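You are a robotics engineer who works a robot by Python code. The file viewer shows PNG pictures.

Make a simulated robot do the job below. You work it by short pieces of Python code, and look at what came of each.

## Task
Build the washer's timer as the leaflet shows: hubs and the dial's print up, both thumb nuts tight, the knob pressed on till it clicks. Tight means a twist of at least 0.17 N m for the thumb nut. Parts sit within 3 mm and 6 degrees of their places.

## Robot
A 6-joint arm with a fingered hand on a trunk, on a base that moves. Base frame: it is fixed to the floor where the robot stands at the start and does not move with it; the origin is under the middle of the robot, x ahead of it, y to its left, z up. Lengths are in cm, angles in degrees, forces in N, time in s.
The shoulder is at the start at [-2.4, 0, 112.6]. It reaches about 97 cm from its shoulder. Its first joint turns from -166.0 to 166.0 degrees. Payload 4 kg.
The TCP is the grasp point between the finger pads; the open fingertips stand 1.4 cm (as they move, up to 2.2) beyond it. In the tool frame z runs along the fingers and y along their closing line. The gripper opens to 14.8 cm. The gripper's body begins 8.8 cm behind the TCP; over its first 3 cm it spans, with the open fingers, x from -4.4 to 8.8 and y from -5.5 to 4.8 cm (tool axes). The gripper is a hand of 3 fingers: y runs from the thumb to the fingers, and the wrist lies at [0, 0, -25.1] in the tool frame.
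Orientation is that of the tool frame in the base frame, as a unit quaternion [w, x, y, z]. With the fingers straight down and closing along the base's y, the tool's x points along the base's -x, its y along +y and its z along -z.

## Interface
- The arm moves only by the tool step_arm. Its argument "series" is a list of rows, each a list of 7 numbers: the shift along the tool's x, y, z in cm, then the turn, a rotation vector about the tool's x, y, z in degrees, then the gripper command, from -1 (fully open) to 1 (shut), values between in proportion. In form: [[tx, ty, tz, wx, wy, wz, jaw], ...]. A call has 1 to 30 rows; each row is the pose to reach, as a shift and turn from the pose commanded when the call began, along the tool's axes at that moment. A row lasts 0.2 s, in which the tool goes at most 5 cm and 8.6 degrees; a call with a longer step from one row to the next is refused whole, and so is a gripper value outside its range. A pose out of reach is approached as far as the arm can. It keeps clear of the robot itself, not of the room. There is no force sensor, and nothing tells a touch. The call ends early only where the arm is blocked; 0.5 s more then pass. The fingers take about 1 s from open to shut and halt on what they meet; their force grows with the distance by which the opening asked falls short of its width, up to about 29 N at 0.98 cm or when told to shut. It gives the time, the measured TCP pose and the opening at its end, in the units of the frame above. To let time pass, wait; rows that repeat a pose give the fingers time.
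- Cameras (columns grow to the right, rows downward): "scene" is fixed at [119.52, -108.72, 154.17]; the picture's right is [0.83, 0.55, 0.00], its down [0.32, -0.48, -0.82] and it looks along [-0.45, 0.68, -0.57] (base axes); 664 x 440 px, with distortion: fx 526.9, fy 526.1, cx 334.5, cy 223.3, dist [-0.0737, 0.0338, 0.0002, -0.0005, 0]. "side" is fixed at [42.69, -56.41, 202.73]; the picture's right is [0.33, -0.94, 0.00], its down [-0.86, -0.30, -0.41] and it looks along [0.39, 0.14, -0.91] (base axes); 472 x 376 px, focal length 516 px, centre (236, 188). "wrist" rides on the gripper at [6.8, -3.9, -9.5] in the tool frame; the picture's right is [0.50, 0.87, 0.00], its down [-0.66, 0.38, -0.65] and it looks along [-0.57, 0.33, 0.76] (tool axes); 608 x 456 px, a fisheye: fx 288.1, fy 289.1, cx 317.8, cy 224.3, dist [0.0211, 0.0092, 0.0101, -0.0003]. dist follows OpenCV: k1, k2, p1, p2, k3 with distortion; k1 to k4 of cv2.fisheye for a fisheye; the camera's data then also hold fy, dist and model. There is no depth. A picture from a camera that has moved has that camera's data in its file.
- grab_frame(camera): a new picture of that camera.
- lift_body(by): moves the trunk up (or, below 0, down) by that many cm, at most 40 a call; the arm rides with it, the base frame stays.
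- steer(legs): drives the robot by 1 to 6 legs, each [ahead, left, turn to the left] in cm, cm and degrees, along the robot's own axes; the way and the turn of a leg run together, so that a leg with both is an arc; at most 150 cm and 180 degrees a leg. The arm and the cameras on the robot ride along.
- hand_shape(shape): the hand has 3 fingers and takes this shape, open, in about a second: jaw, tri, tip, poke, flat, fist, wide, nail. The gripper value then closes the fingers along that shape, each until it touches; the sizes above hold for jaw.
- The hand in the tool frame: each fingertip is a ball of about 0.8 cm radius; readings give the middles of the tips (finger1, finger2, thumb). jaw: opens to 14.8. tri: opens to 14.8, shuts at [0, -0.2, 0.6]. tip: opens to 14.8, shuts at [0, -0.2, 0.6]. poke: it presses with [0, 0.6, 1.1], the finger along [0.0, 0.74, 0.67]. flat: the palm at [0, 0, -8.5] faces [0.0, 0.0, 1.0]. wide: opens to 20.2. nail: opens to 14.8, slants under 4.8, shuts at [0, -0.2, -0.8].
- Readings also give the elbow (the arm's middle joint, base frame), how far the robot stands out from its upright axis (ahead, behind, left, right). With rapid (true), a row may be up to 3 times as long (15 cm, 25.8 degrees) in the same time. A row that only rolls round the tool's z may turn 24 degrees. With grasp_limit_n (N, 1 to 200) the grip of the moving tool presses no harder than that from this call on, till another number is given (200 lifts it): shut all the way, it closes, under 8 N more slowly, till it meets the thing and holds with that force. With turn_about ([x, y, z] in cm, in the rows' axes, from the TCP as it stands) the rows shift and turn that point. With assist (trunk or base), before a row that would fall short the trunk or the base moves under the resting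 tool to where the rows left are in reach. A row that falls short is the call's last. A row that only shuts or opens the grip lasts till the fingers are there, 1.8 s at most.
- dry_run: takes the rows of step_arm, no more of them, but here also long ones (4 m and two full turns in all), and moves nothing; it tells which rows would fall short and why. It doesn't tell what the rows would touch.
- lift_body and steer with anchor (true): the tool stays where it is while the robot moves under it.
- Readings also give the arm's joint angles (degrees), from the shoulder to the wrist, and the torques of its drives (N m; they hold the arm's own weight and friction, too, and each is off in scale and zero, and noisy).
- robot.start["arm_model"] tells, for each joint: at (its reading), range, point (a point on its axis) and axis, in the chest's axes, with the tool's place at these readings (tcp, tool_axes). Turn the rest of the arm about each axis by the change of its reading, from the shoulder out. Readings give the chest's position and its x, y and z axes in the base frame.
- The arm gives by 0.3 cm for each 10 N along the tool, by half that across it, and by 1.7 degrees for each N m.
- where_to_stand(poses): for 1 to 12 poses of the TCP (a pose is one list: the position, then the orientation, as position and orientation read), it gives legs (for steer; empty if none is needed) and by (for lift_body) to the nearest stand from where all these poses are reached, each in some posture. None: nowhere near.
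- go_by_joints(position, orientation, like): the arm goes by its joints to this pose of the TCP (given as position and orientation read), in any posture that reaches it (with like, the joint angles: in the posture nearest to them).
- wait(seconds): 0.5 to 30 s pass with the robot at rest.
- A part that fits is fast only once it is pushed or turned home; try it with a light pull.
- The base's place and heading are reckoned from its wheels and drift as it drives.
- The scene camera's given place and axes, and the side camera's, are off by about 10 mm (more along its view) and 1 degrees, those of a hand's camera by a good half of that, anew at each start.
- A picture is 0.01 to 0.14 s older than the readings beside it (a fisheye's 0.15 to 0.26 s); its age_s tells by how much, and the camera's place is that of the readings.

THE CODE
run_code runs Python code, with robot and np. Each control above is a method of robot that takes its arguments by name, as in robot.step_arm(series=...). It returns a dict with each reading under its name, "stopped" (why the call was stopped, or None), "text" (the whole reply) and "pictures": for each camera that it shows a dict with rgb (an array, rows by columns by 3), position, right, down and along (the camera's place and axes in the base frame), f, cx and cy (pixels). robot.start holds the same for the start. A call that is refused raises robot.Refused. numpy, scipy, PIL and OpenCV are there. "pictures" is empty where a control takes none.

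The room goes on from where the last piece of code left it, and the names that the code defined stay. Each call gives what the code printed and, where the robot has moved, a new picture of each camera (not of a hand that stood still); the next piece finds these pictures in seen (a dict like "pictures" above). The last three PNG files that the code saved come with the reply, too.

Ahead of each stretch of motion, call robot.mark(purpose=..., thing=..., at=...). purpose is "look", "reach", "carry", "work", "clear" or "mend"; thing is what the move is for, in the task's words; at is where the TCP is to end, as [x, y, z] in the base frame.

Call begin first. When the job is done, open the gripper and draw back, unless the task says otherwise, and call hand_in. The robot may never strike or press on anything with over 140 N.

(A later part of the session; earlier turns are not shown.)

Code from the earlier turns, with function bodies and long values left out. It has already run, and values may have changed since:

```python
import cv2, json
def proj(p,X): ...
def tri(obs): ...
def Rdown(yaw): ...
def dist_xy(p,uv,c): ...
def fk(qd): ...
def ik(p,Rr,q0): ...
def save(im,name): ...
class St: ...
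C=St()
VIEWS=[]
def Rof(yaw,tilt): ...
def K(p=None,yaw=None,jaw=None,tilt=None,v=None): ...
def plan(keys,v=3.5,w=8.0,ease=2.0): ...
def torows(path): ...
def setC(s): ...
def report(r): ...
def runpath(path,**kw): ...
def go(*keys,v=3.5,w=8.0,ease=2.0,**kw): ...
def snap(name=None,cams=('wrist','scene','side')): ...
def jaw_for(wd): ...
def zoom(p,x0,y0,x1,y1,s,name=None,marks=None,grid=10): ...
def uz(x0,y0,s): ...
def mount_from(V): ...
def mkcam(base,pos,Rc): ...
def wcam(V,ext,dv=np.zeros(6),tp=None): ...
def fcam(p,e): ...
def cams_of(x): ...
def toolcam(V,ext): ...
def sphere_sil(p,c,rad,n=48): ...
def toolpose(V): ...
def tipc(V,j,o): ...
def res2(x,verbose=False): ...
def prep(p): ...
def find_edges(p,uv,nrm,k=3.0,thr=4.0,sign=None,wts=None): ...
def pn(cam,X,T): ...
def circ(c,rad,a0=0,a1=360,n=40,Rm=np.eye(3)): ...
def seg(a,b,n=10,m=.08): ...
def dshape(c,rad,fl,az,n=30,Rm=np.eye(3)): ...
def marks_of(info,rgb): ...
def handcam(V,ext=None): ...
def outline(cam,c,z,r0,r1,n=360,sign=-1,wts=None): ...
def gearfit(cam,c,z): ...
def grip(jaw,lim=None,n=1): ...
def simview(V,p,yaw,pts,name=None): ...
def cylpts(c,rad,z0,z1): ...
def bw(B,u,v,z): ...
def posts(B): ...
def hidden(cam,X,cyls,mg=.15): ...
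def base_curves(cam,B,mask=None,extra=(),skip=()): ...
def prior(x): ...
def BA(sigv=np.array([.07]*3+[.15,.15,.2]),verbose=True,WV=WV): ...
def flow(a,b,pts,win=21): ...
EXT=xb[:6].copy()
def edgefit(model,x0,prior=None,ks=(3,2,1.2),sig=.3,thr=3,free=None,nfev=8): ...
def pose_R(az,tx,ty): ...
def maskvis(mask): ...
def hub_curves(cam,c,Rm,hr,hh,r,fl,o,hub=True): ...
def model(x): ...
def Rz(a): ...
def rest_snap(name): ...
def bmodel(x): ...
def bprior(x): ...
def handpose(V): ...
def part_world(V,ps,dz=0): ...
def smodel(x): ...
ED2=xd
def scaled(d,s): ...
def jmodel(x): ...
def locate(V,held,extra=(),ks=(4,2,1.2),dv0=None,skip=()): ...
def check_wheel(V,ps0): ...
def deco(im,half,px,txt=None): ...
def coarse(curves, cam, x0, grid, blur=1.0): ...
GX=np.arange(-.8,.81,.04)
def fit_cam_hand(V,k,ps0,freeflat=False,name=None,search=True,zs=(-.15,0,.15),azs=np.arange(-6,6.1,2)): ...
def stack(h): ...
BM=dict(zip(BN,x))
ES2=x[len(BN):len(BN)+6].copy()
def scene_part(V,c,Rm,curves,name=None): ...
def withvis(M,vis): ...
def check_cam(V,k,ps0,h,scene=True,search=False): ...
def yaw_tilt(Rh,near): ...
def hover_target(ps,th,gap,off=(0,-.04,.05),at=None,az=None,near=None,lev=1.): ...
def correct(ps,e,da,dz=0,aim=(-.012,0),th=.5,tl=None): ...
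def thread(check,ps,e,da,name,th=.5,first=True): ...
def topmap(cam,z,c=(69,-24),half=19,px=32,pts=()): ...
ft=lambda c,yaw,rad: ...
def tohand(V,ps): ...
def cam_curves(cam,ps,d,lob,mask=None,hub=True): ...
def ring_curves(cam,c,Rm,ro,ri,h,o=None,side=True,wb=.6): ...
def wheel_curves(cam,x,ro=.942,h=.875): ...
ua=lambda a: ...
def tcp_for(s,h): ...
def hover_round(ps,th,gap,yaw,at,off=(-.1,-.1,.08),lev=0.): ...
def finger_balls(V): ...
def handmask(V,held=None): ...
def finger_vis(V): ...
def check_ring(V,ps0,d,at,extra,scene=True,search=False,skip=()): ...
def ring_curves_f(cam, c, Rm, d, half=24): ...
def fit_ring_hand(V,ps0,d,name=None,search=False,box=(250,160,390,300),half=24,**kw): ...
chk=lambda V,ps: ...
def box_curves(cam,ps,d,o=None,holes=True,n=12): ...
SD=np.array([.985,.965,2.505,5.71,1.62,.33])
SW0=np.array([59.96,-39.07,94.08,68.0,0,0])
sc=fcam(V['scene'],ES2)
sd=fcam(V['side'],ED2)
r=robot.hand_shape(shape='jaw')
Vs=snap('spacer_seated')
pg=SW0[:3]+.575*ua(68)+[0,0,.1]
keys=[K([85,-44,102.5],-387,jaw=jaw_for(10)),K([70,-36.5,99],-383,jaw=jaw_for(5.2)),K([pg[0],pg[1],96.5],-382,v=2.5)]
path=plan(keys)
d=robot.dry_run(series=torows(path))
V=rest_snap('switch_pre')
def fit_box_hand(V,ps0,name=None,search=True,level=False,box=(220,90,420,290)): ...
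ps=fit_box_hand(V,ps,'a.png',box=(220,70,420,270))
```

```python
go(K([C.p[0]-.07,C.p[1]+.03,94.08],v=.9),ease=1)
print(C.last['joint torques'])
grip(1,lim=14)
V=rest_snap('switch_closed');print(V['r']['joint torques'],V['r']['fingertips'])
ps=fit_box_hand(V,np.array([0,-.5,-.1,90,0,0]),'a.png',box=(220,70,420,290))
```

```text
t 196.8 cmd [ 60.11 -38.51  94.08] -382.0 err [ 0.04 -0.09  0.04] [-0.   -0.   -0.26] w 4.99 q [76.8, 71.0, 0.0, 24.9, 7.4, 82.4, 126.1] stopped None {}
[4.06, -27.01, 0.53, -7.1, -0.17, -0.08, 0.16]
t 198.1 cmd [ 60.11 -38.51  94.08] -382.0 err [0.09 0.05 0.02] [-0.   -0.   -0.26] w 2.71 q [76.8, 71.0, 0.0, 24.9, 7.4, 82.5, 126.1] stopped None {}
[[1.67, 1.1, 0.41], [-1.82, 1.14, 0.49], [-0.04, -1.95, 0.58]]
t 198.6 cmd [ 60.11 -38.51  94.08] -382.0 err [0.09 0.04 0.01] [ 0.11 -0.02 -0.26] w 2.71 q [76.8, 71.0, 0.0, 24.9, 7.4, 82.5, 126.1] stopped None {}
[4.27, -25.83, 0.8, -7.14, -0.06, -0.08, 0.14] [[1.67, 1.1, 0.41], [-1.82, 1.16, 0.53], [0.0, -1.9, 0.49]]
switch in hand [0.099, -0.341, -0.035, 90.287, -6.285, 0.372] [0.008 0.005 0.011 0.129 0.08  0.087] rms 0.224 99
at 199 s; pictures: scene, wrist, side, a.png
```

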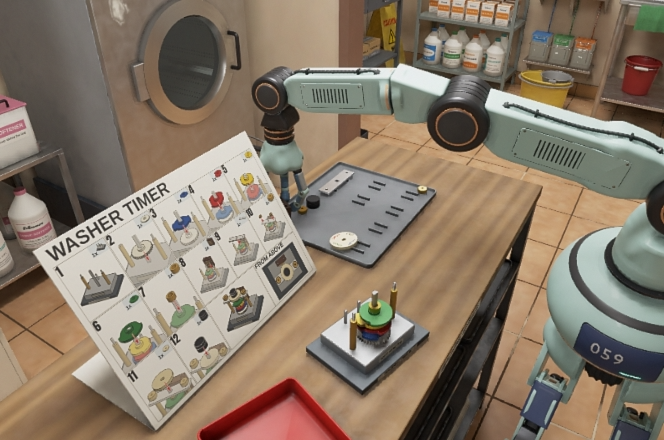

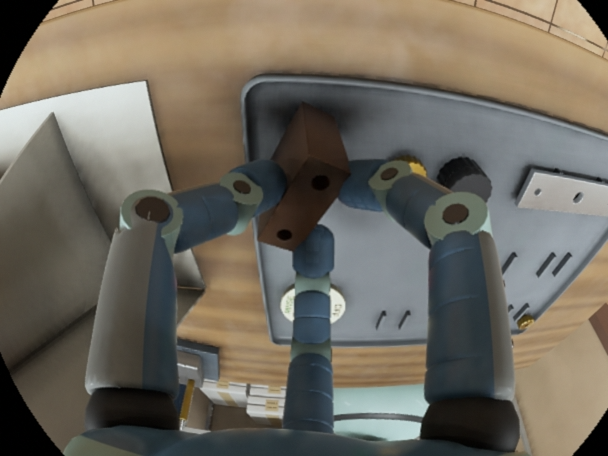

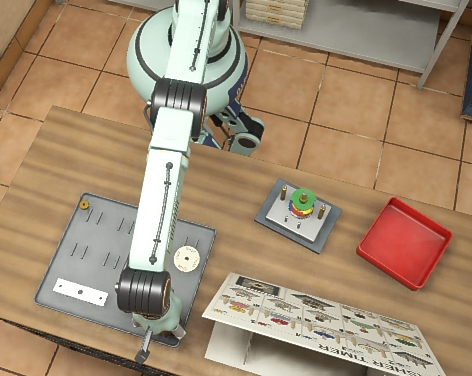

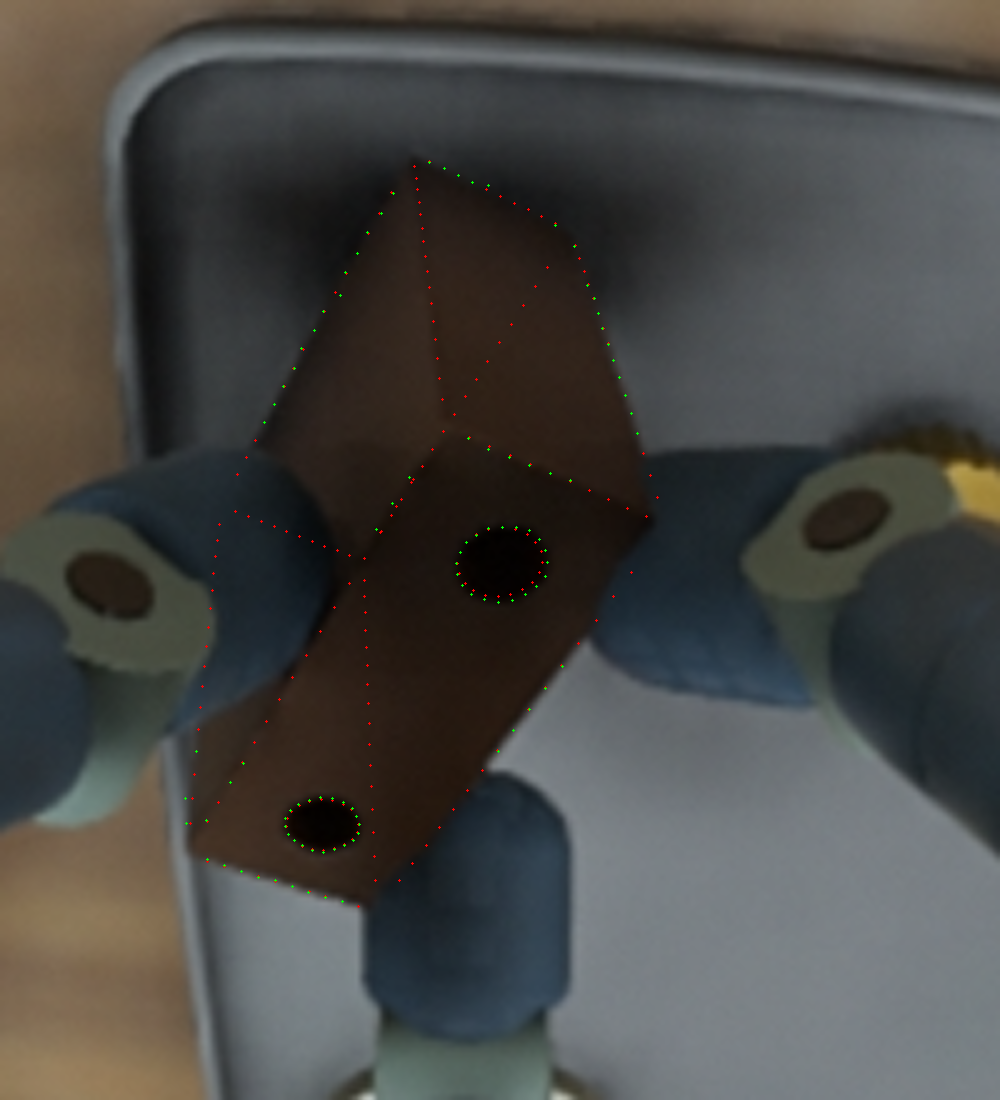

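```python
robot.mark(purpose='carry',thing='switch block',at=[90.7,-56.3,97.1])
go(K([60.6,-38.4,95.6],v=.8),K([64,-37.5,97.5],-378,v=2),ease=1.5)
V=rest_snap('switch_lift');print(V['r']['joint torques'],V['r']['fingertips'])
ps=fit_box_hand(V,ps,'a.png',box=(220,70,420,290))
```

```text
t 200.3 cmd [ 64.  -37.5  97.5] -378.0 err [-0.04  0.03  0.06] [ 0.04  0.23 -0.53] w 2.69 q [77.1, 55.5, 0.0, 50.6, 7.8, 72.3, 120.6] stopped None {}
t 200.8 cmd [ 64.  -37.5  97.5] -378.0 err [-0.04  0.04  0.04] [-0.23  0.04  0.05] w 2.69 q [77.1, 55.5, 0.0, 50.6, 7.8, 72.3, 120.1] stopped None {}
[4.3, -24.82, 0.91, -7.43, -0.15, -0.03, 0.19] [[1.74, 1.18, 0.52], [-1.76, 1.19, 0.63], [0.0, -1.9, 0.49]]
switch in hand [0.102, -0.306, -0.05, 90.178, -7.088, 0.301] [0.007 0.004 0.01  0.111 0.071 0.068] rms 0.136 109
at 201 s; pictures: scene, wrist, side, a.png
```

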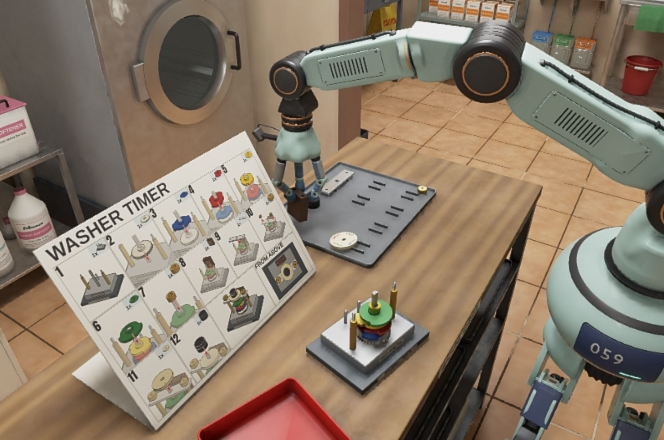

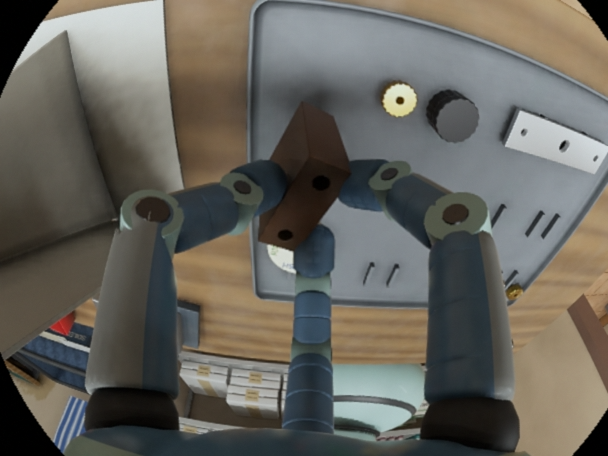

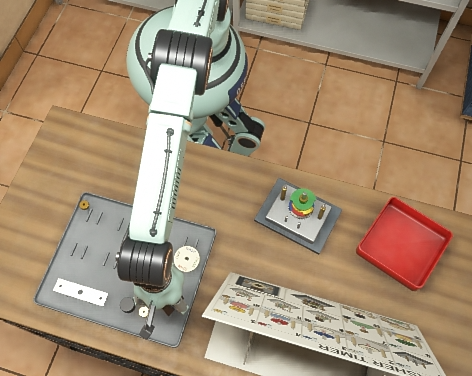

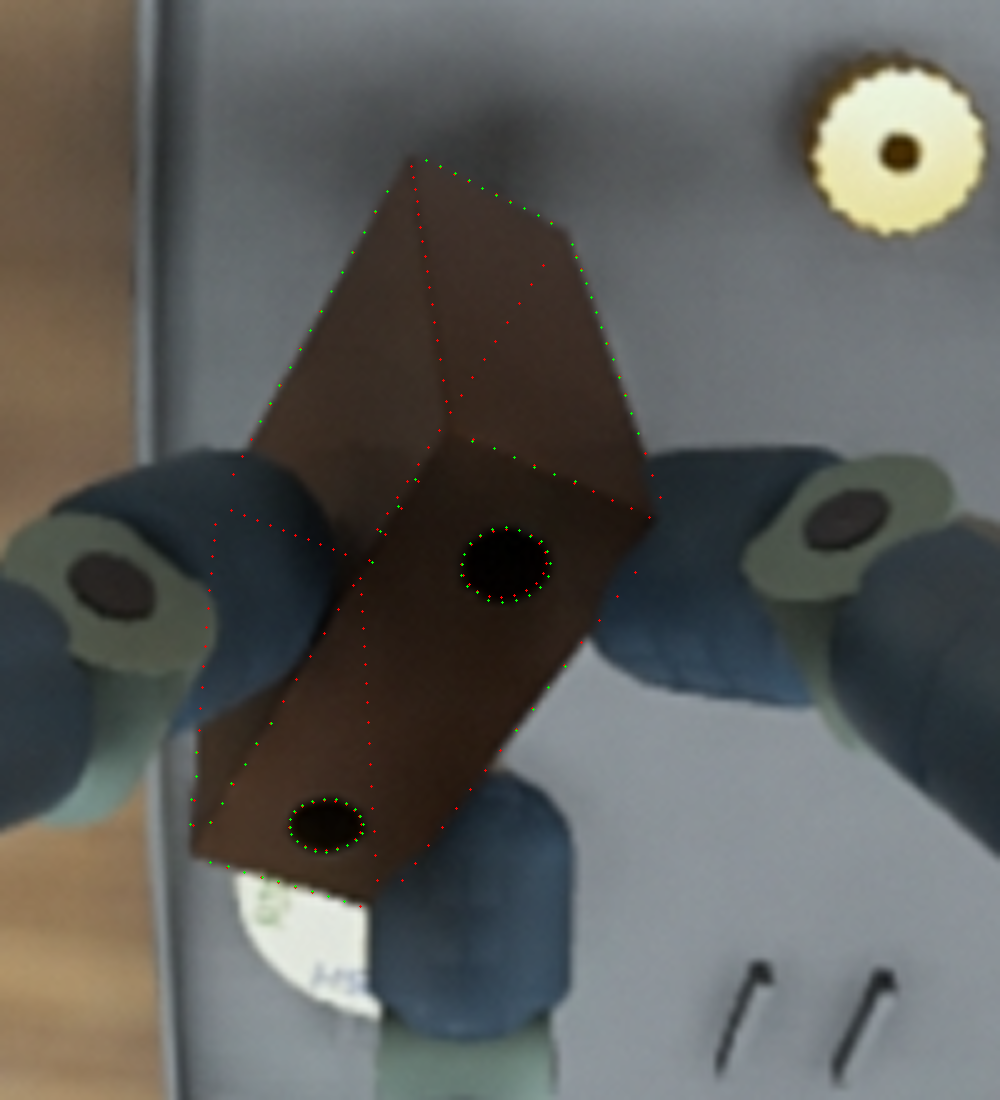

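```python
locate(Vs,None,stack(6.05))
use=[v for v in VIEWS if v['name'] in('spacer_hover','spacer_down2','spacer_seated','green_hover','green_try','red_hover','yellow_hover','blue_hover','wheel_hover','base2_rest') and 'dv' in v]
ims=[];obs={1:[],-1:[]}
for v in use:
    cam=wcam(v,EXT,v['dv'],v['tp'])
    row=[]
    for s in (1,-1):
        X=bw(BM,BM['qu'],s*BM['qv'],1.6);u_,v_=proj(cam,X).astype(int)
        if 22<u_<586 and 22<v_<434:
            mk=[(proj(cam,circ(bw(BM,BM['qu'],s*BM['qv'],2.85),.2,n=14)[0]),(255,0,0)),(proj(cam,circ(bw(BM,BM['qu'],s*BM['qv'],0),.274,n=14)[0]),(0,255,0))]
            row.append(zoom(v['wrist'],u_-20,v_-20,u_+20,v_+20,4,None,mk))
        else: row.append(np.zeros((160,160,3),np.uint8))
    im=np.vstack(row);cv2.putText(im,v['name'],(2,12),0,.4,(255,0,0),1);ims.append(im)
save(np.hstack(ims),'a.png');print([v['name'] for v in use])
u_,v_=proj(sc,bw(BM,BM['qu'],0,1.5)).astype(int)
zoom(V['scene'],u_-20,v_-20,u_+20,v_+20,20,'b.png',[(proj(sc,circ(bw(BM,BM['qu'],s*BM['qv'],2.85),.2,n=14)[0]),(255,0,0)) for s in(1,-1)]+[(proj(sc,circ(bw(BM,BM['qu'],s*BM['qv'],0),.274,n=14)[0]),(0,255,0)) for s in(1,-1)])
```

```text
dv [-0.19 -0.17  0.02  0.27 -0.13 -0.09] rms 0.255 292 hand-cmd [ 0.014 -0.342  0.17 ] [ 0.27 -0.05 -0.35]
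['base2_rest', 'wheel_hover', 'blue_hover', 'red_hover', 'yellow_hover', 'green_hover', 'green_try', 'spacer_hover', 'spacer_down2', 'spacer_seated']
at 201 s; pictures: a.png, b.png
```

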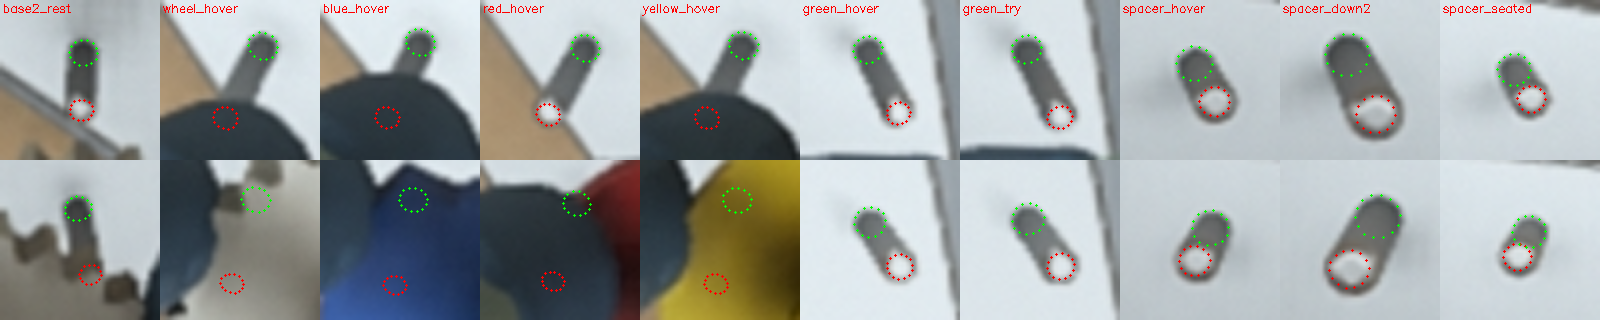

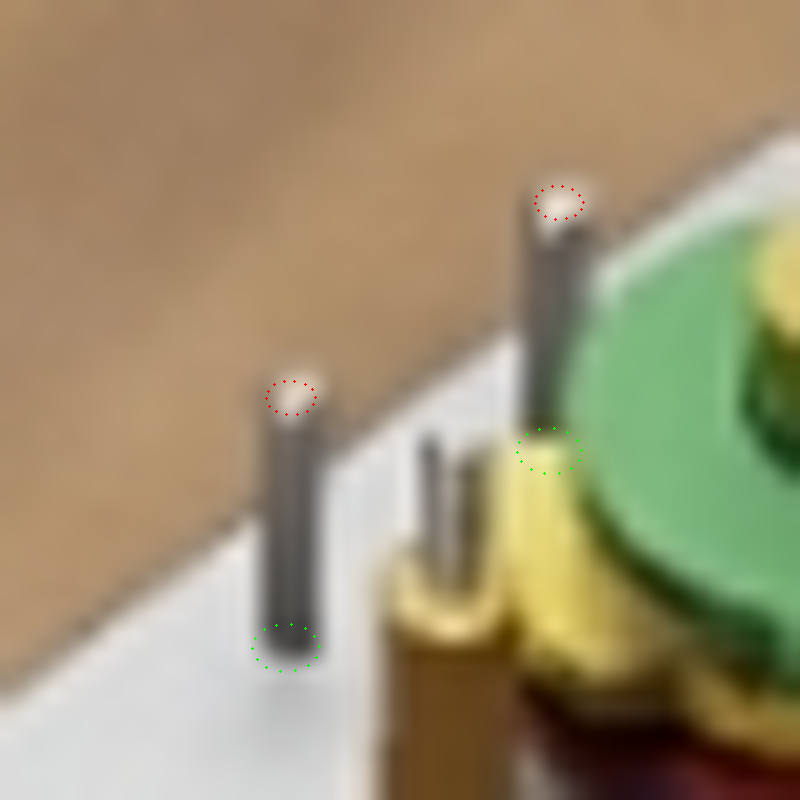

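```python
PINS=bw(BM,BM['qu'],0,2.9)
ph,yawh,tilth=hover_target(ps,SD[3],.45,off=(0,-.1,.05),at=PINS,az=BM['al']-.1,near=-98);print(ph,yawh,tilth)
print(ik(ph,Rof(yawh,tilth),[49,26,0,94,7,55,-133]))
keys=[K([76,-37,100.5],-310,v=3),K([85,-47,102.5],-190,tilt=tilth*.5),K(ph+[-.5,.6,1.2],yawh-12,tilt=tilth),K(ph,yawh,v=.7)]
path=plan(keys,w=8.2);print(len(path))
robot.mark(purpose='carry',thing='switch block',at=(ph-[0,0,3.35]).round(2).tolist())
runpath(path)
V=rest_snap('switch_hover')
def box_pts(ps,g=.15):
    Rm=pose_R(*ps[3:6]);return np.array([ps[:3]+Rm@[x,y,z] for x in(SD[0]+.5,-SD[1]-g) for y in(SD[2]+g,-SD[2]-g) for z in(g,-SD[3]-g)])
def check_box(V,ps0,search=False,scene=True):
    ps=fit_box_hand(V,ps0,'c.png',search=search,box=(220,70,420,290))
    locate(V,[box_pts(ps)],stack(6.05))
    c,az,tl,Rm=part_world(V,ps,-SD[3]);e=c-PINS;da=(az-BM['al']+180)%360-180;print('bottom - pins',e.round(3),'az err',round(da,2),'tilt',tl.round(2),'tau',V['r']['joint torques'])
    if scene:
        vis=finger_vis(V);ex=stack(6.05)+posts(BM)[:2]+posts(BM)[3:5]+posts(BM)[6:]
        v2=lambda cam,X,uv:vis(cam,X,uv)&~hidden(cam,X,ex)
        scene_part(V,part_world(V,ps)[0],Rm,lambda cam,c:withvis(box_curves(cam,np.r_[c,az,-tl[1],tl[0]],SD),v2),None)
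        sc_=fcam(V['scene'],ES2);u,v=proj(sc_,c+[0,0,2]).astype(int)
        zoom(V['scene'],u-30,v-35,u+30,v+30,15,'b.png',[(proj(sc_,X),(255,0,0)) for _,X,_,_ in box_curves(sc_,np.r_[part_world(V,ps)[0],az,-tl[1],tl[0]],SD)])
    zoom(V['wrist'],130,0,450,270,3,'a.png',marks_of(V['binfo'],V['wrist']['rgb']))
    return ps,e,da,tl
ps,e,da,tl=check_box(V,ps,search=True)
```

```text
[ 90.54814398 -56.07921376 100.44966383] -98.31266141487163 [-1.32257044 -6.96964748]
(array([  52.12860766,   29.68549693,    0.        ,   89.24119331,
         12.99271168,   61.63628755, -139.00997022]), np.float64(5.1283821038990015e-14))
37
t 208.8 cmd [ 90.55 -56.08 100.45] -98.3 err [0.12 0.18 0.18] [-0.15  0.09  0.02] w 2.69 q [52.1, 29.3, 0.0, 89.7, 13.0, 61.4, -138.9] stopped None {}
t 209.3 cmd [ 90.55 -56.08 100.45] -98.3 err [0.12 0.18 0.19] [-0.13  0.25 -0.15] w 2.69 q [52.1, 29.3, 0.0, 89.7, 13.0, 61.4, -138.8] stopped None {}
switch in hand [0.065, -0.294, -0.005, 90.098, -8.127, -0.09] [0.007 0.004 0.01  0.104 0.071 0.072] rms 0.245 109
dv [-0.18 -0.04 -0.14  0.37 -0.38 -0.18] rms 0.296 159 hand-cmd [-0.041  0.    -0.024] [ 0.28 -0.14 -0.28]
bottom - pins [-0.123  0.142  0.422] az err -0.39 tilt [ 0.94 -0.05] tau [2.74, -18.87, 0.83, -6.87, -0.09, 0.15, 0.17]
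scene says: right 0.030 down -0.040 rms 0.11
at 209 s; pictures: scene, wrist, side, c.png, b.png, a.png
```

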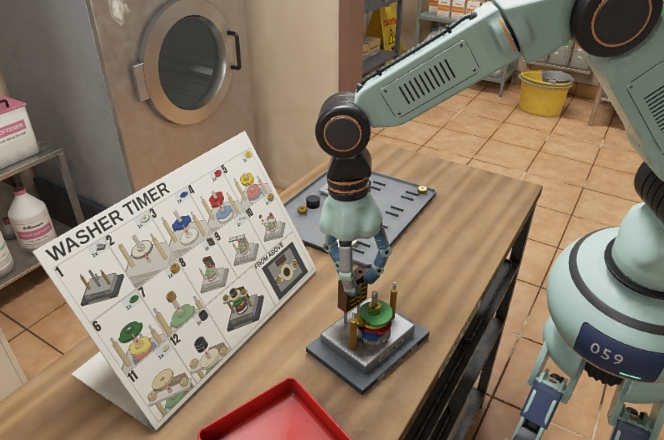

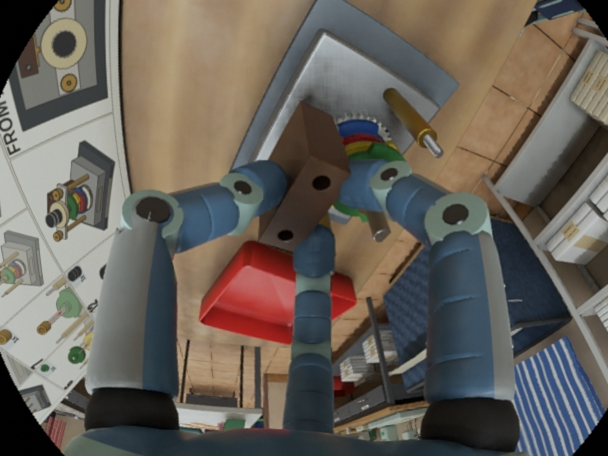

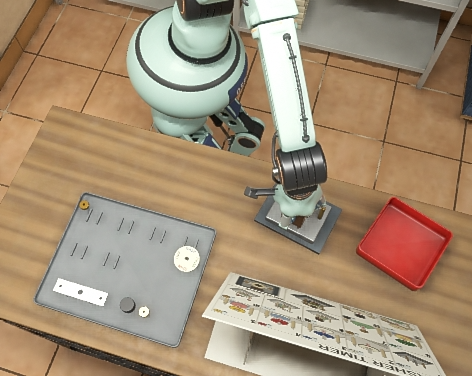

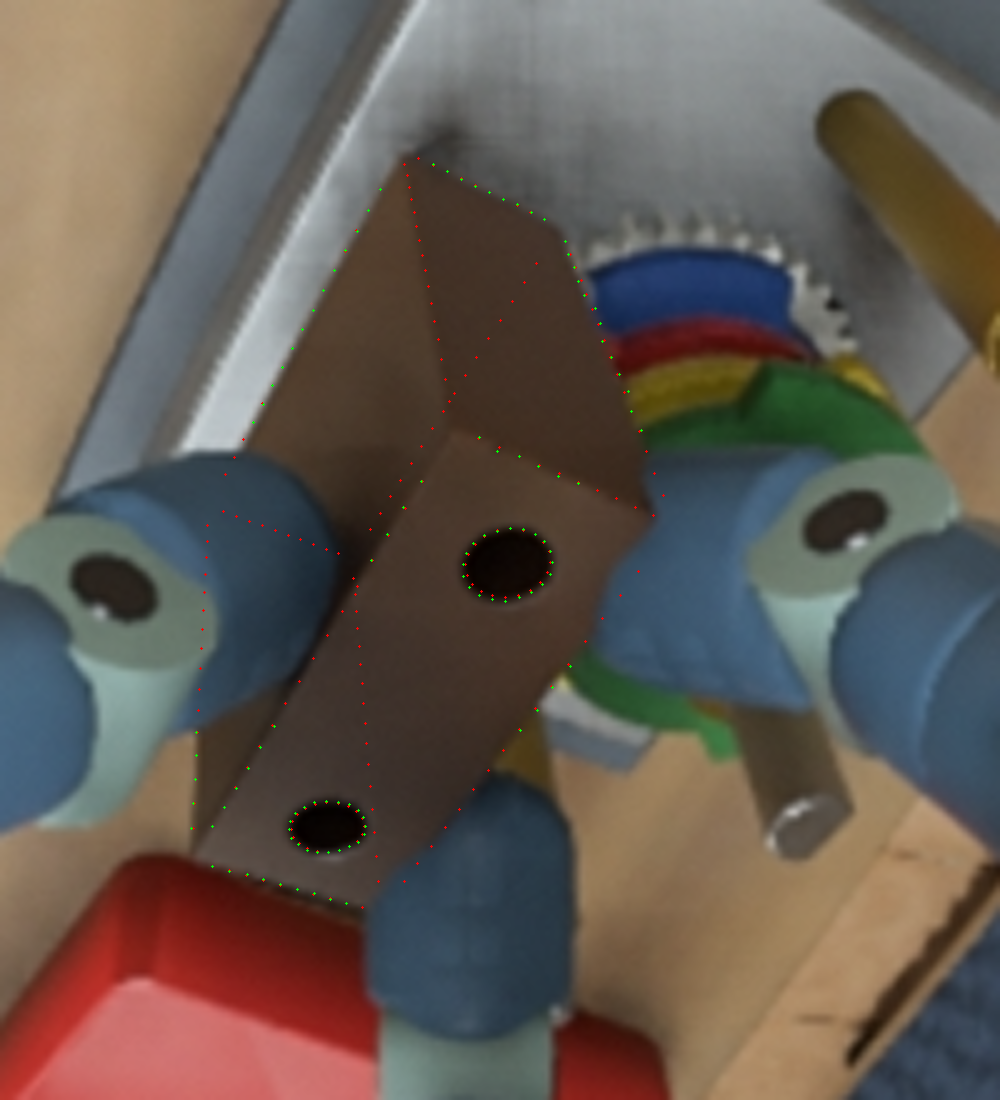

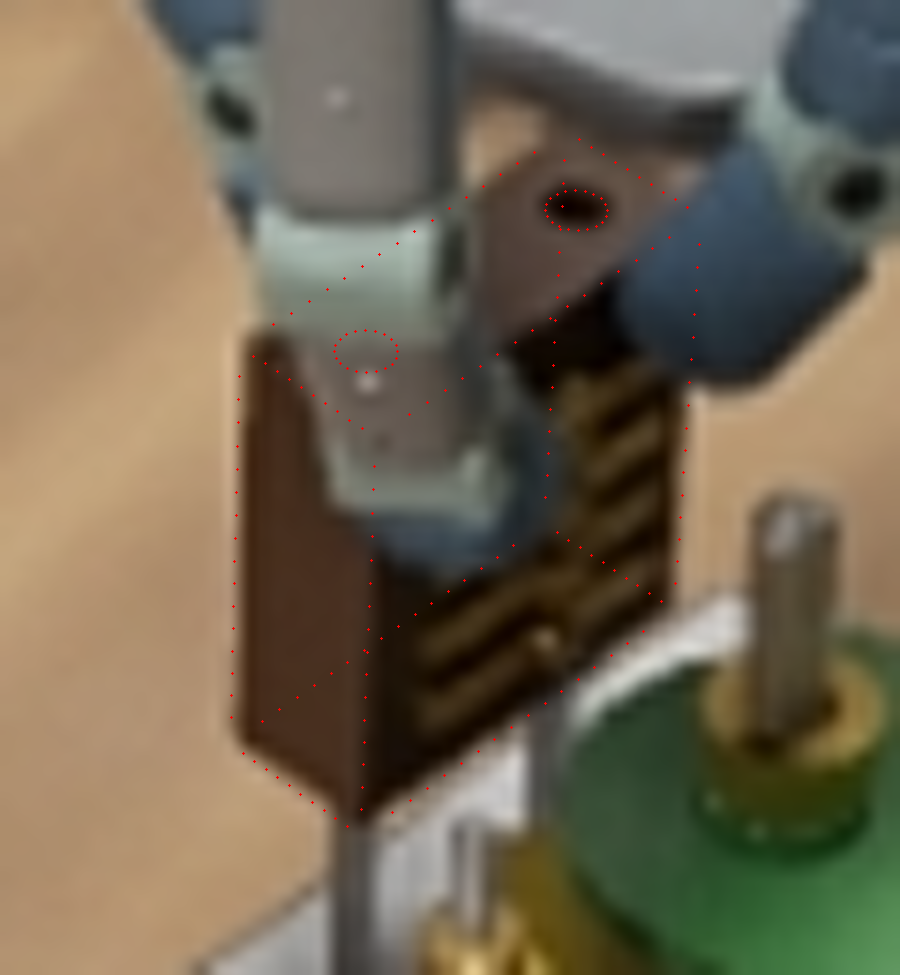

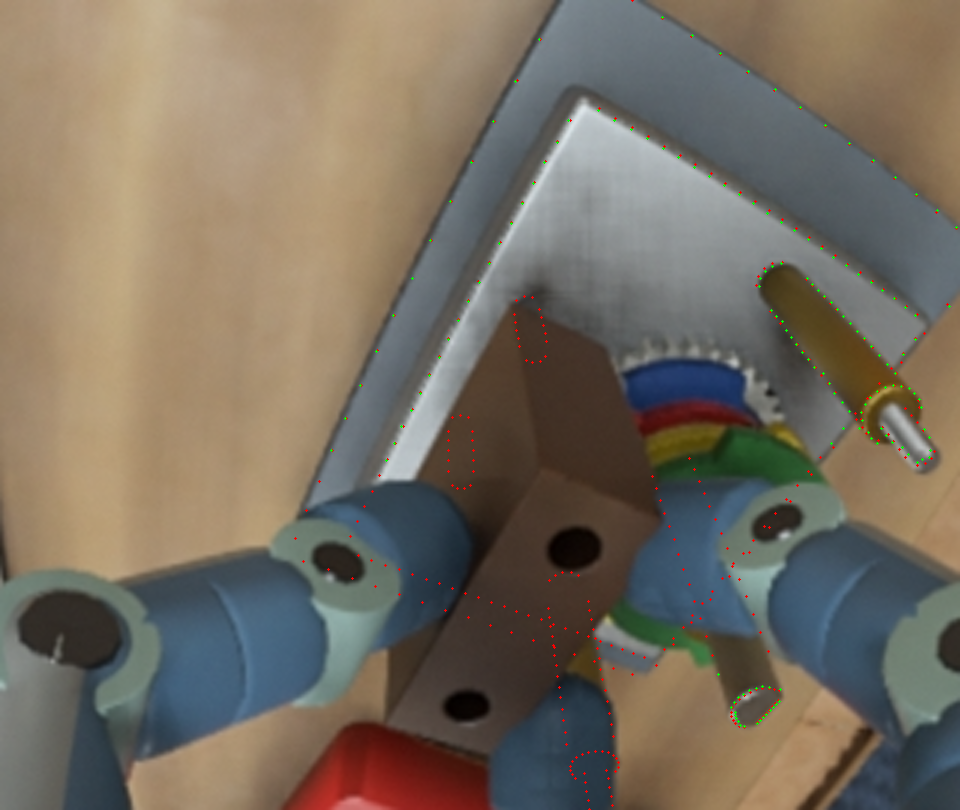

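```python
p,yaw,tilt=correct(ps,e+[.02,.015,0],da,-(e[2]-.1),aim=(0,0),th=SD[3],tl=tl);print(p,yaw,tilt)
go(K(p,yaw,tilt=tilt,v=.2),ease=1)
V=rest_snap('switch_hover2');ps,e,da,tl=check_box(V,ps)
```

```text
[ 90.55631213 -56.2289644  100.13393435] -97.93419481783421 [-1.3228493  -7.91996265]
t 210.2 cmd [ 90.56 -56.23 100.13] -97.9 err [-0.01  0.13  0.08] [ 0.31  0.02 -0.26] w 2.69 q [52.2, 30.5, 0.0, 88.3, 13.4, 62.7, -139.4] stopped None {}
t 210.7 cmd [ 90.56 -56.23 100.13] -97.9 err [0.01 0.15 0.1 ] [ 0.31  0.02 -0.26] w 2.69 q [52.2, 30.4, 0.0, 88.3, 13.4, 62.7, -139.4] stopped None {}
switch in hand [0.07, -0.294, -0.006, 90.146, -8.158, -0.051] [0.007 0.004 0.01  0.101 0.068 0.068] rms 0.203 109
dv [-0.11 -0.1  -0.07  0.23 -0.3  -0.03] rms 0.28 161 hand-cmd [-0.106 -0.067  0.009] [ 0.5  -0.36 -0.22]
bottom - pins [-0.066 -0.062  0.13 ] az err 0.11 tilt [-0.19 -0.26] tau [2.92, -19.64, 0.86, -6.66, -0.09, 0.16, 0.16]
scene says: right 0.009 down -0.031 rms 0.06
at 211 s; pictures: scene, wrist, side, c.png, b.png, a.png
```

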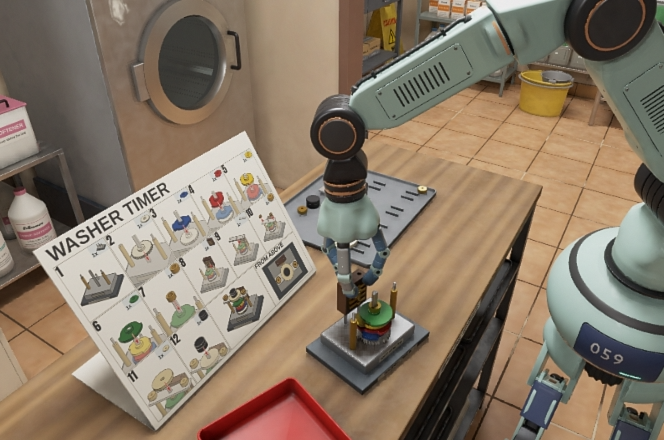

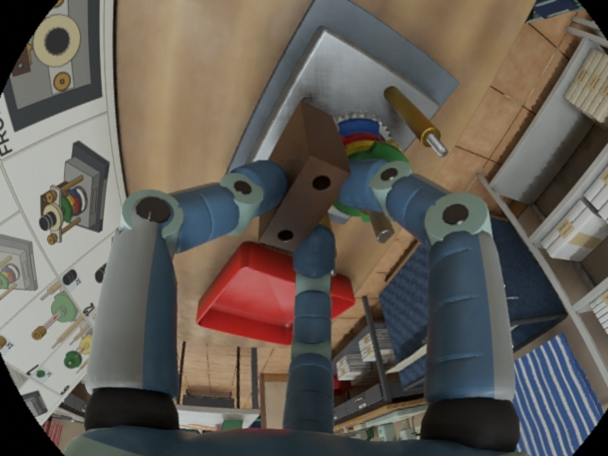

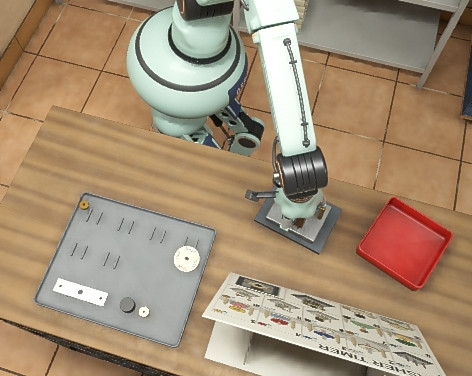

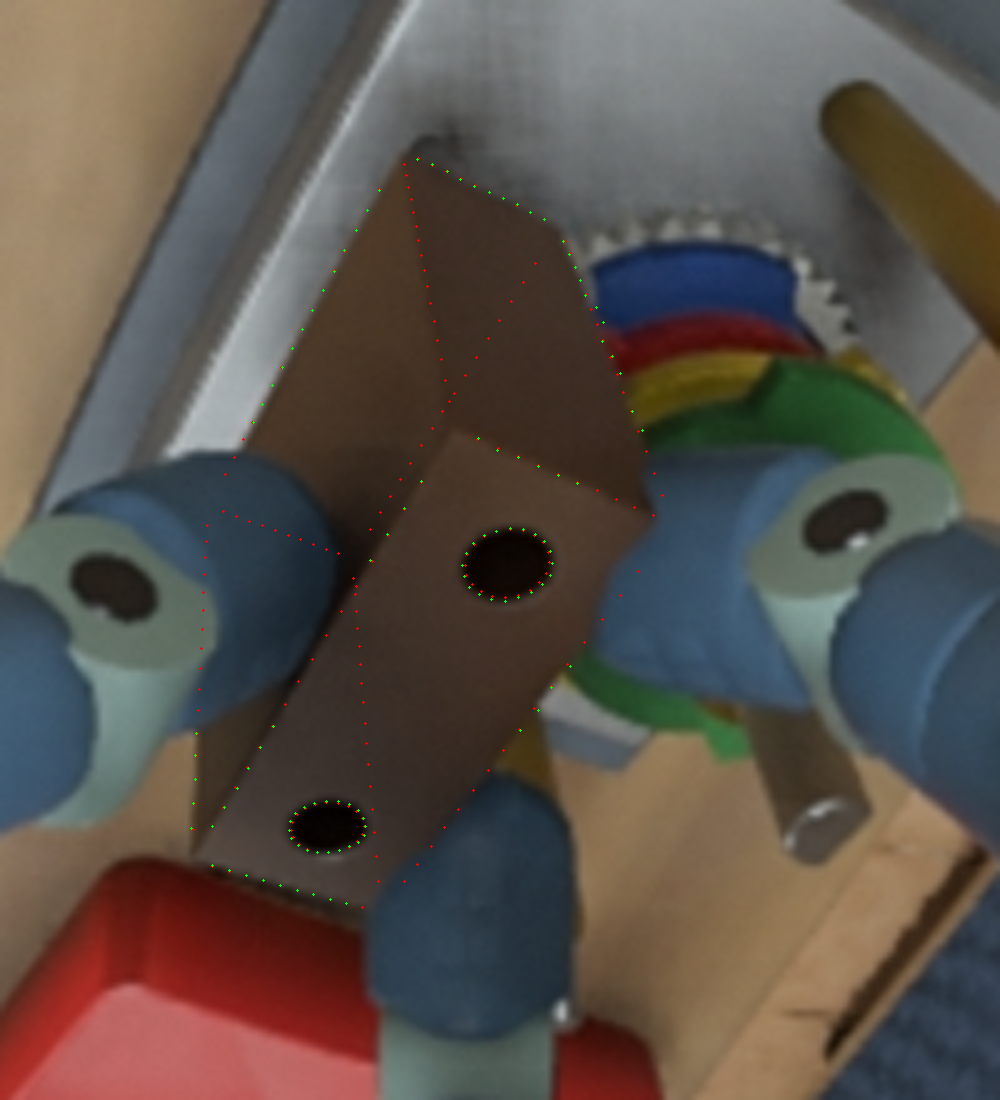

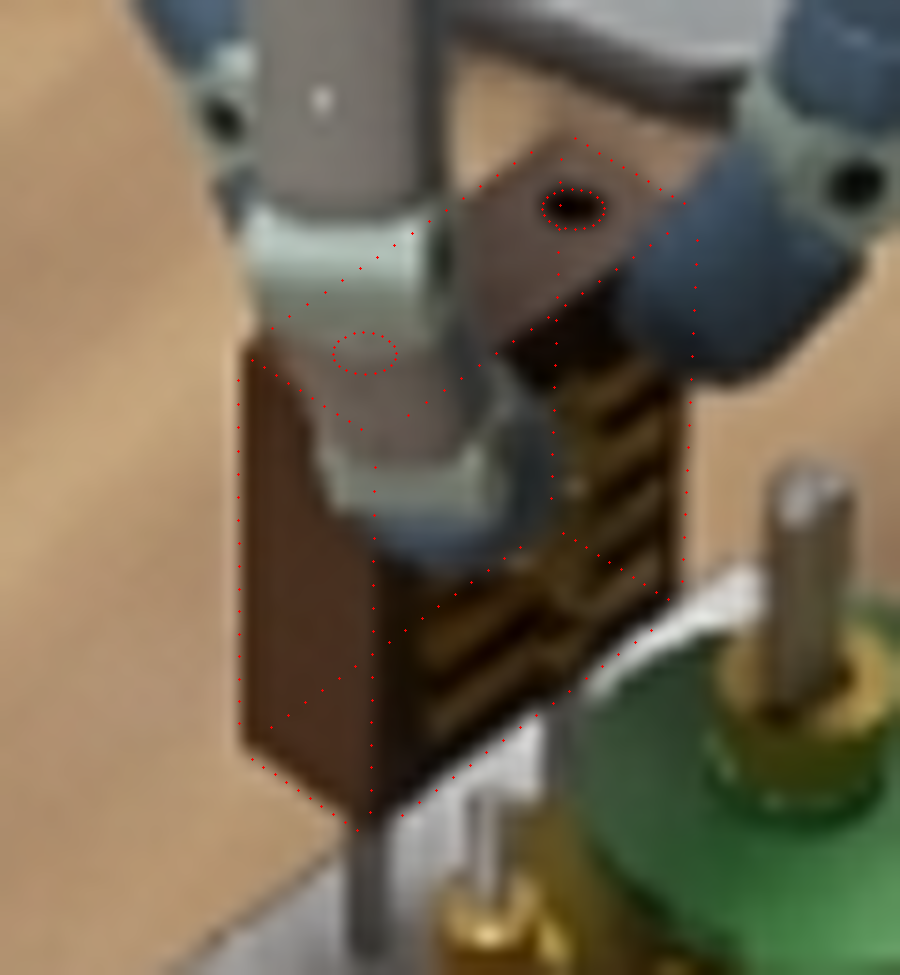

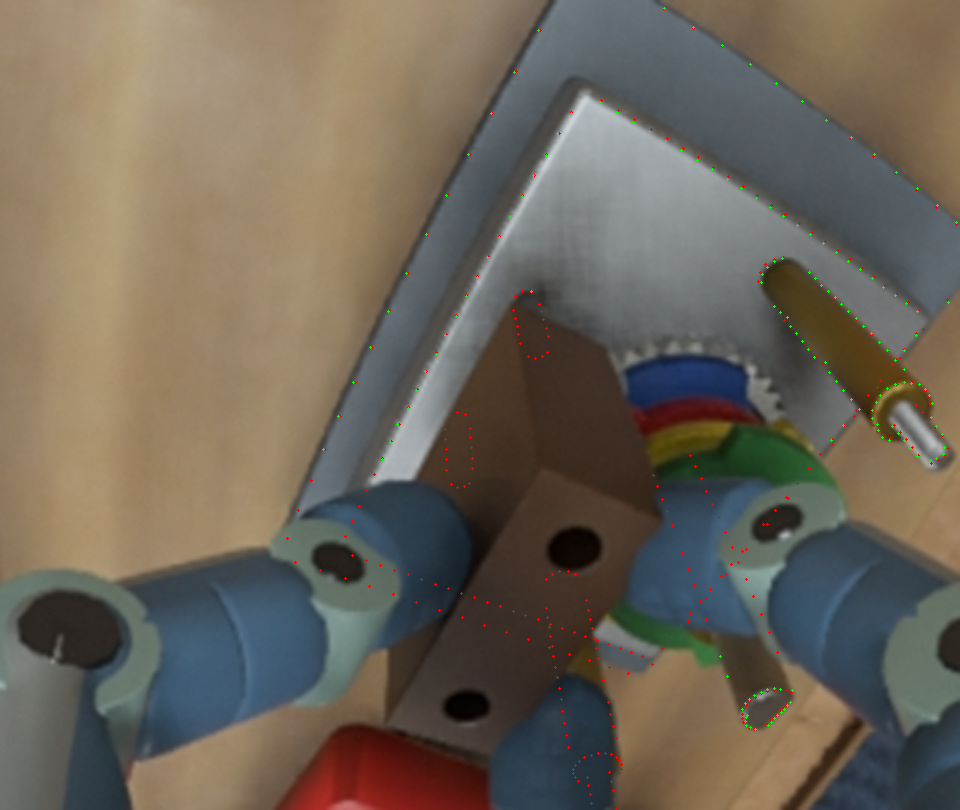

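```python
p=C.p+[.05,.05,0]
go(K(p+[0,0,-.08],v=.2),K(p+[0,0,-.7],v=.2),ease=1)
V=rest_snap('switch_try');ps,e,da,tl=check_box(V,ps);print(V['r']['fingertips'])
```

```text
t 212.0 cmd [ 90.61 -56.18  99.43] -97.9 err [ 0.08  0.14 -0.08] [ 0.31  0.02 -0.26] w 2.69 q [52.1, 31.0, 0.0, 89.1, 13.6, 61.4, -139.7] stopped None {}
t 212.5 cmd [ 90.61 -56.18  99.43] -97.9 err [ 0.08  0.15 -0.09] [ 0.31  0.02 -0.26] w 2.69 q [52.1, 31.0, 0.0, 89.1, 13.6, 61.4, -139.7] stopped None {}
switch in hand [0.069, -0.293, -0.011, 90.228, -8.166, 0.096] [0.007 0.004 0.011 0.107 0.069 0.076] rms 0.245 107
dv [-0.08 -0.06 -0.07  0.13 -0.34 -0.14] rms 0.291 158 hand-cmd [-0.064 -0.045 -0.215] [ 0.45 -0.34 -0.33]
bottom - pins [ 0.027  0.021 -0.798] az err 0.09 tilt [-0.19 -0.35] tau [3.07, -19.38, 0.74, -6.73, -0.09, 0.15, 0.1]
scene says: right 0.031 down -0.023 rms 0.14
[[1.74, 1.18, 0.52], [-1.71, 1.17, 0.66], [0.0, -1.9, 0.49]]
at 212 s; pictures: scene, wrist, side, c.png, b.png, a.png
```

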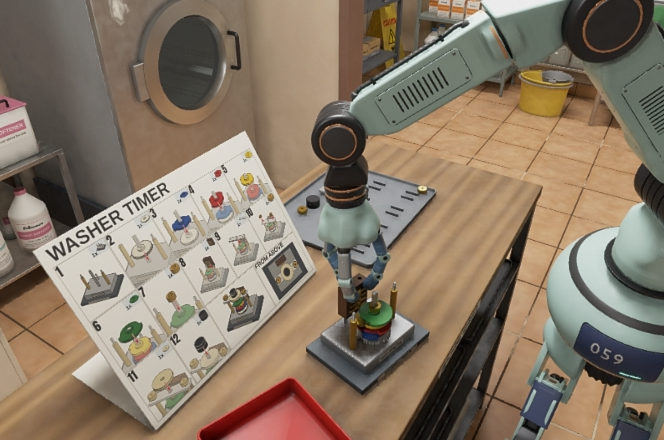

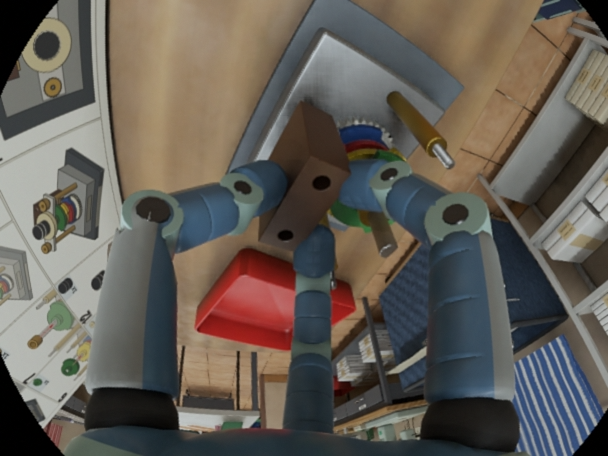

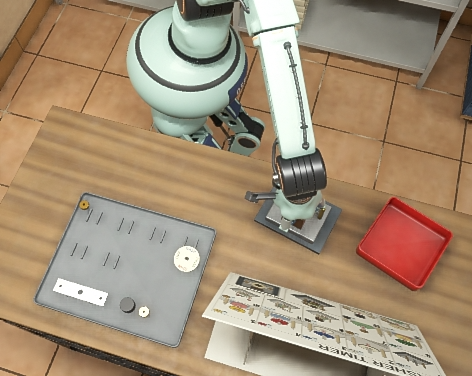

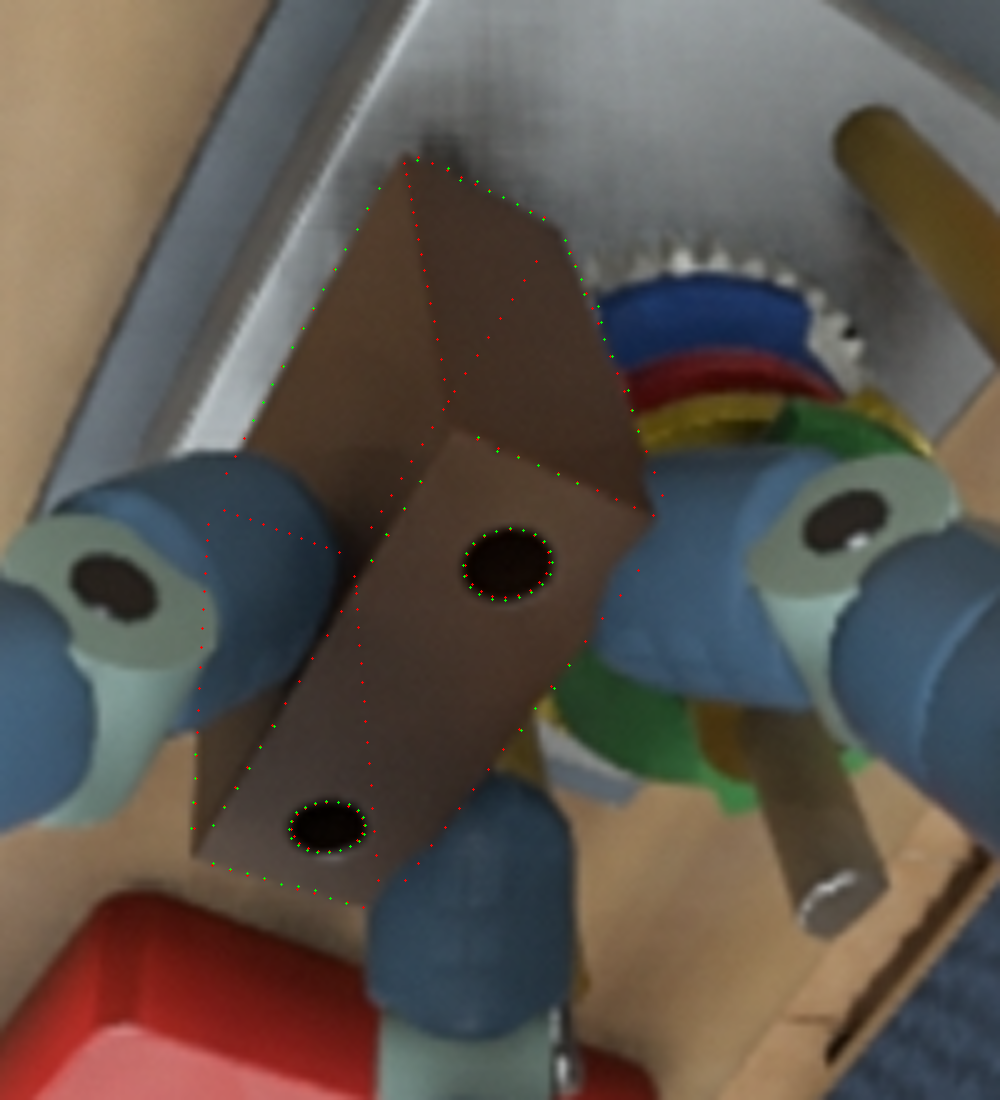

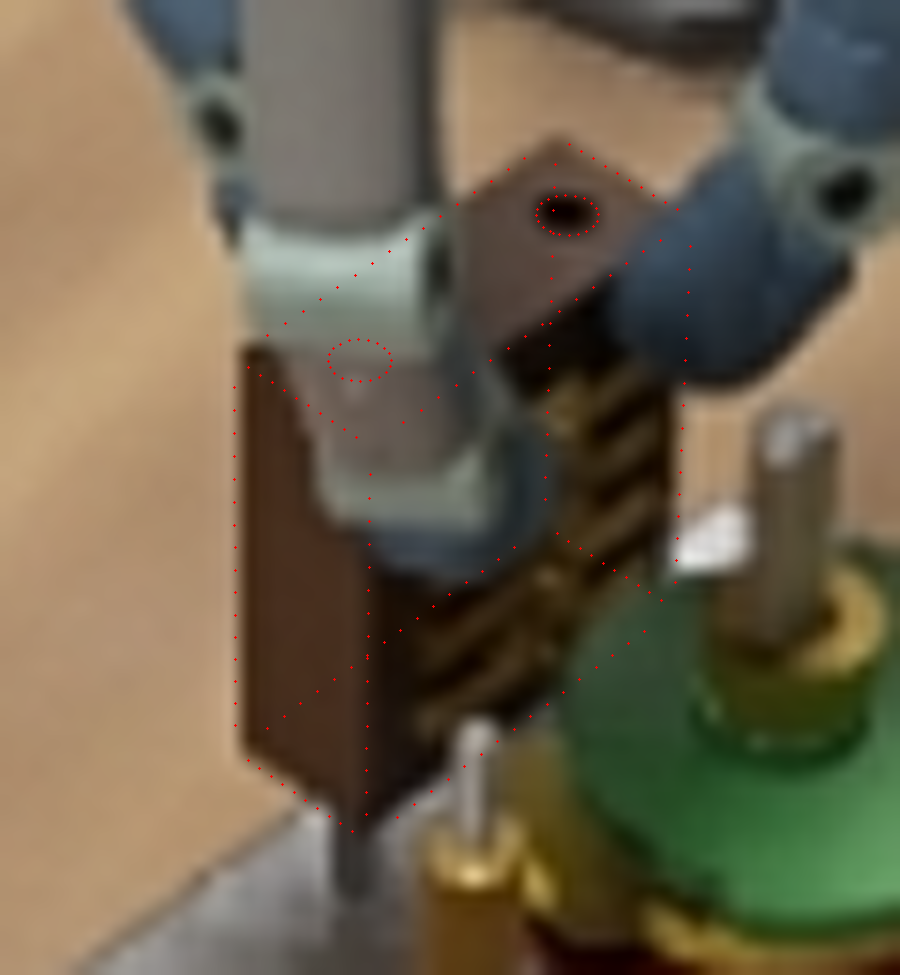

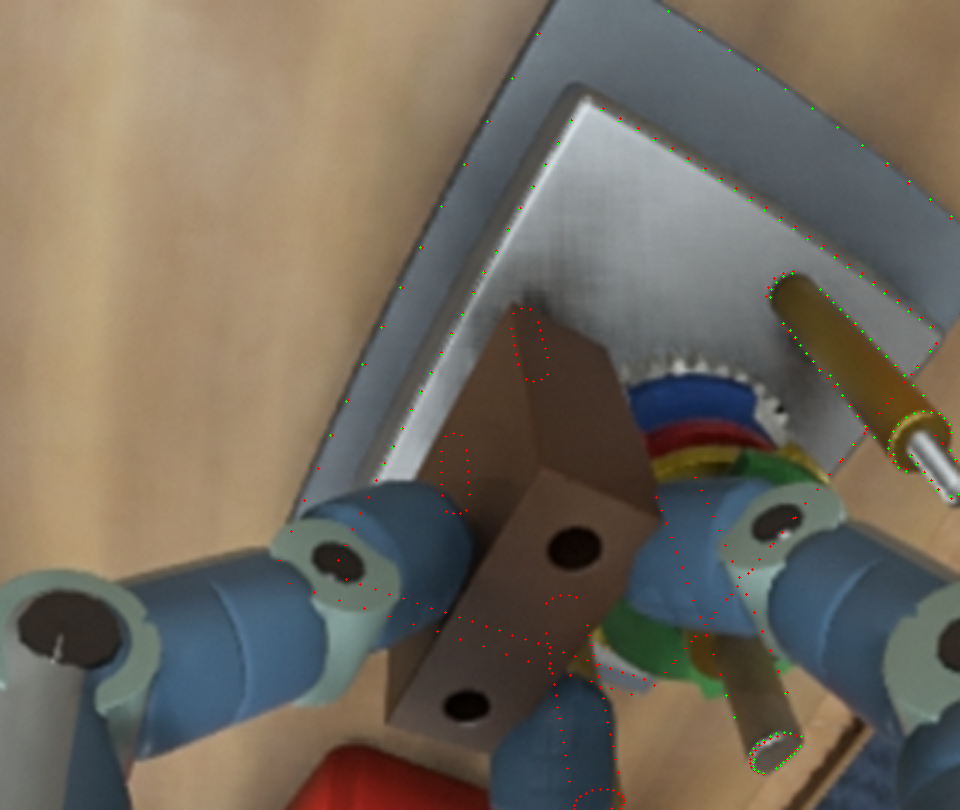

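```python
go(K([C.p[0],C.p[1],97.18],v=.7),ease=1.5)
V=rest_snap('switch_down');ps,e,da,tl=check_box(V,ps);print(V['r']['fingertips'])
```

```text
t 213.6 cmd [ 90.61 -56.18  97.18] -97.9 err [0.19 0.1  0.1 ] [ 0.29  0.02 -0.1 ] w 2.57 q [51.9, 32.5, 0.0, 90.1, 13.8, 58.9, -140.2] stopped None {}
t 214.1 cmd [ 90.61 -56.18  97.18] -97.9 err [0.21 0.12 0.1 ] [ 0.29  0.02 -0.1 ] w 2.55 q [51.8, 32.5, 0.0, 90.1, 13.9, 58.9, -140.2] stopped None {}
switch in hand [0.172, -0.301, 0.003, 88.171, -8.448, 0.126] [0.006 0.004 0.01  0.101 0.07  0.064] rms 0.135 111
dv [-0.21 -0.03 -0.08  0.27 -0.04 -0.3 ] rms 0.277 136 hand-cmd [-0.027  0.018 -0.025] [ 0.55 -0.07 -0.28]
bottom - pins [-0.016  0.    -2.848] az err -1.91 tilt [ 0.36 -0.52] tau [2.82, -18.15, 0.79, -6.05, -0.02, -0.4, 0.15]
scene says: right 0.003 down 0.078 rms 0.32
[[1.6, 1.15, 0.47], [-0.93, 1.26, 0.3], [0.0, -1.9, 0.49]]
at 214 s; pictures: scene, wrist, side, c.png, b.png, a.png
```

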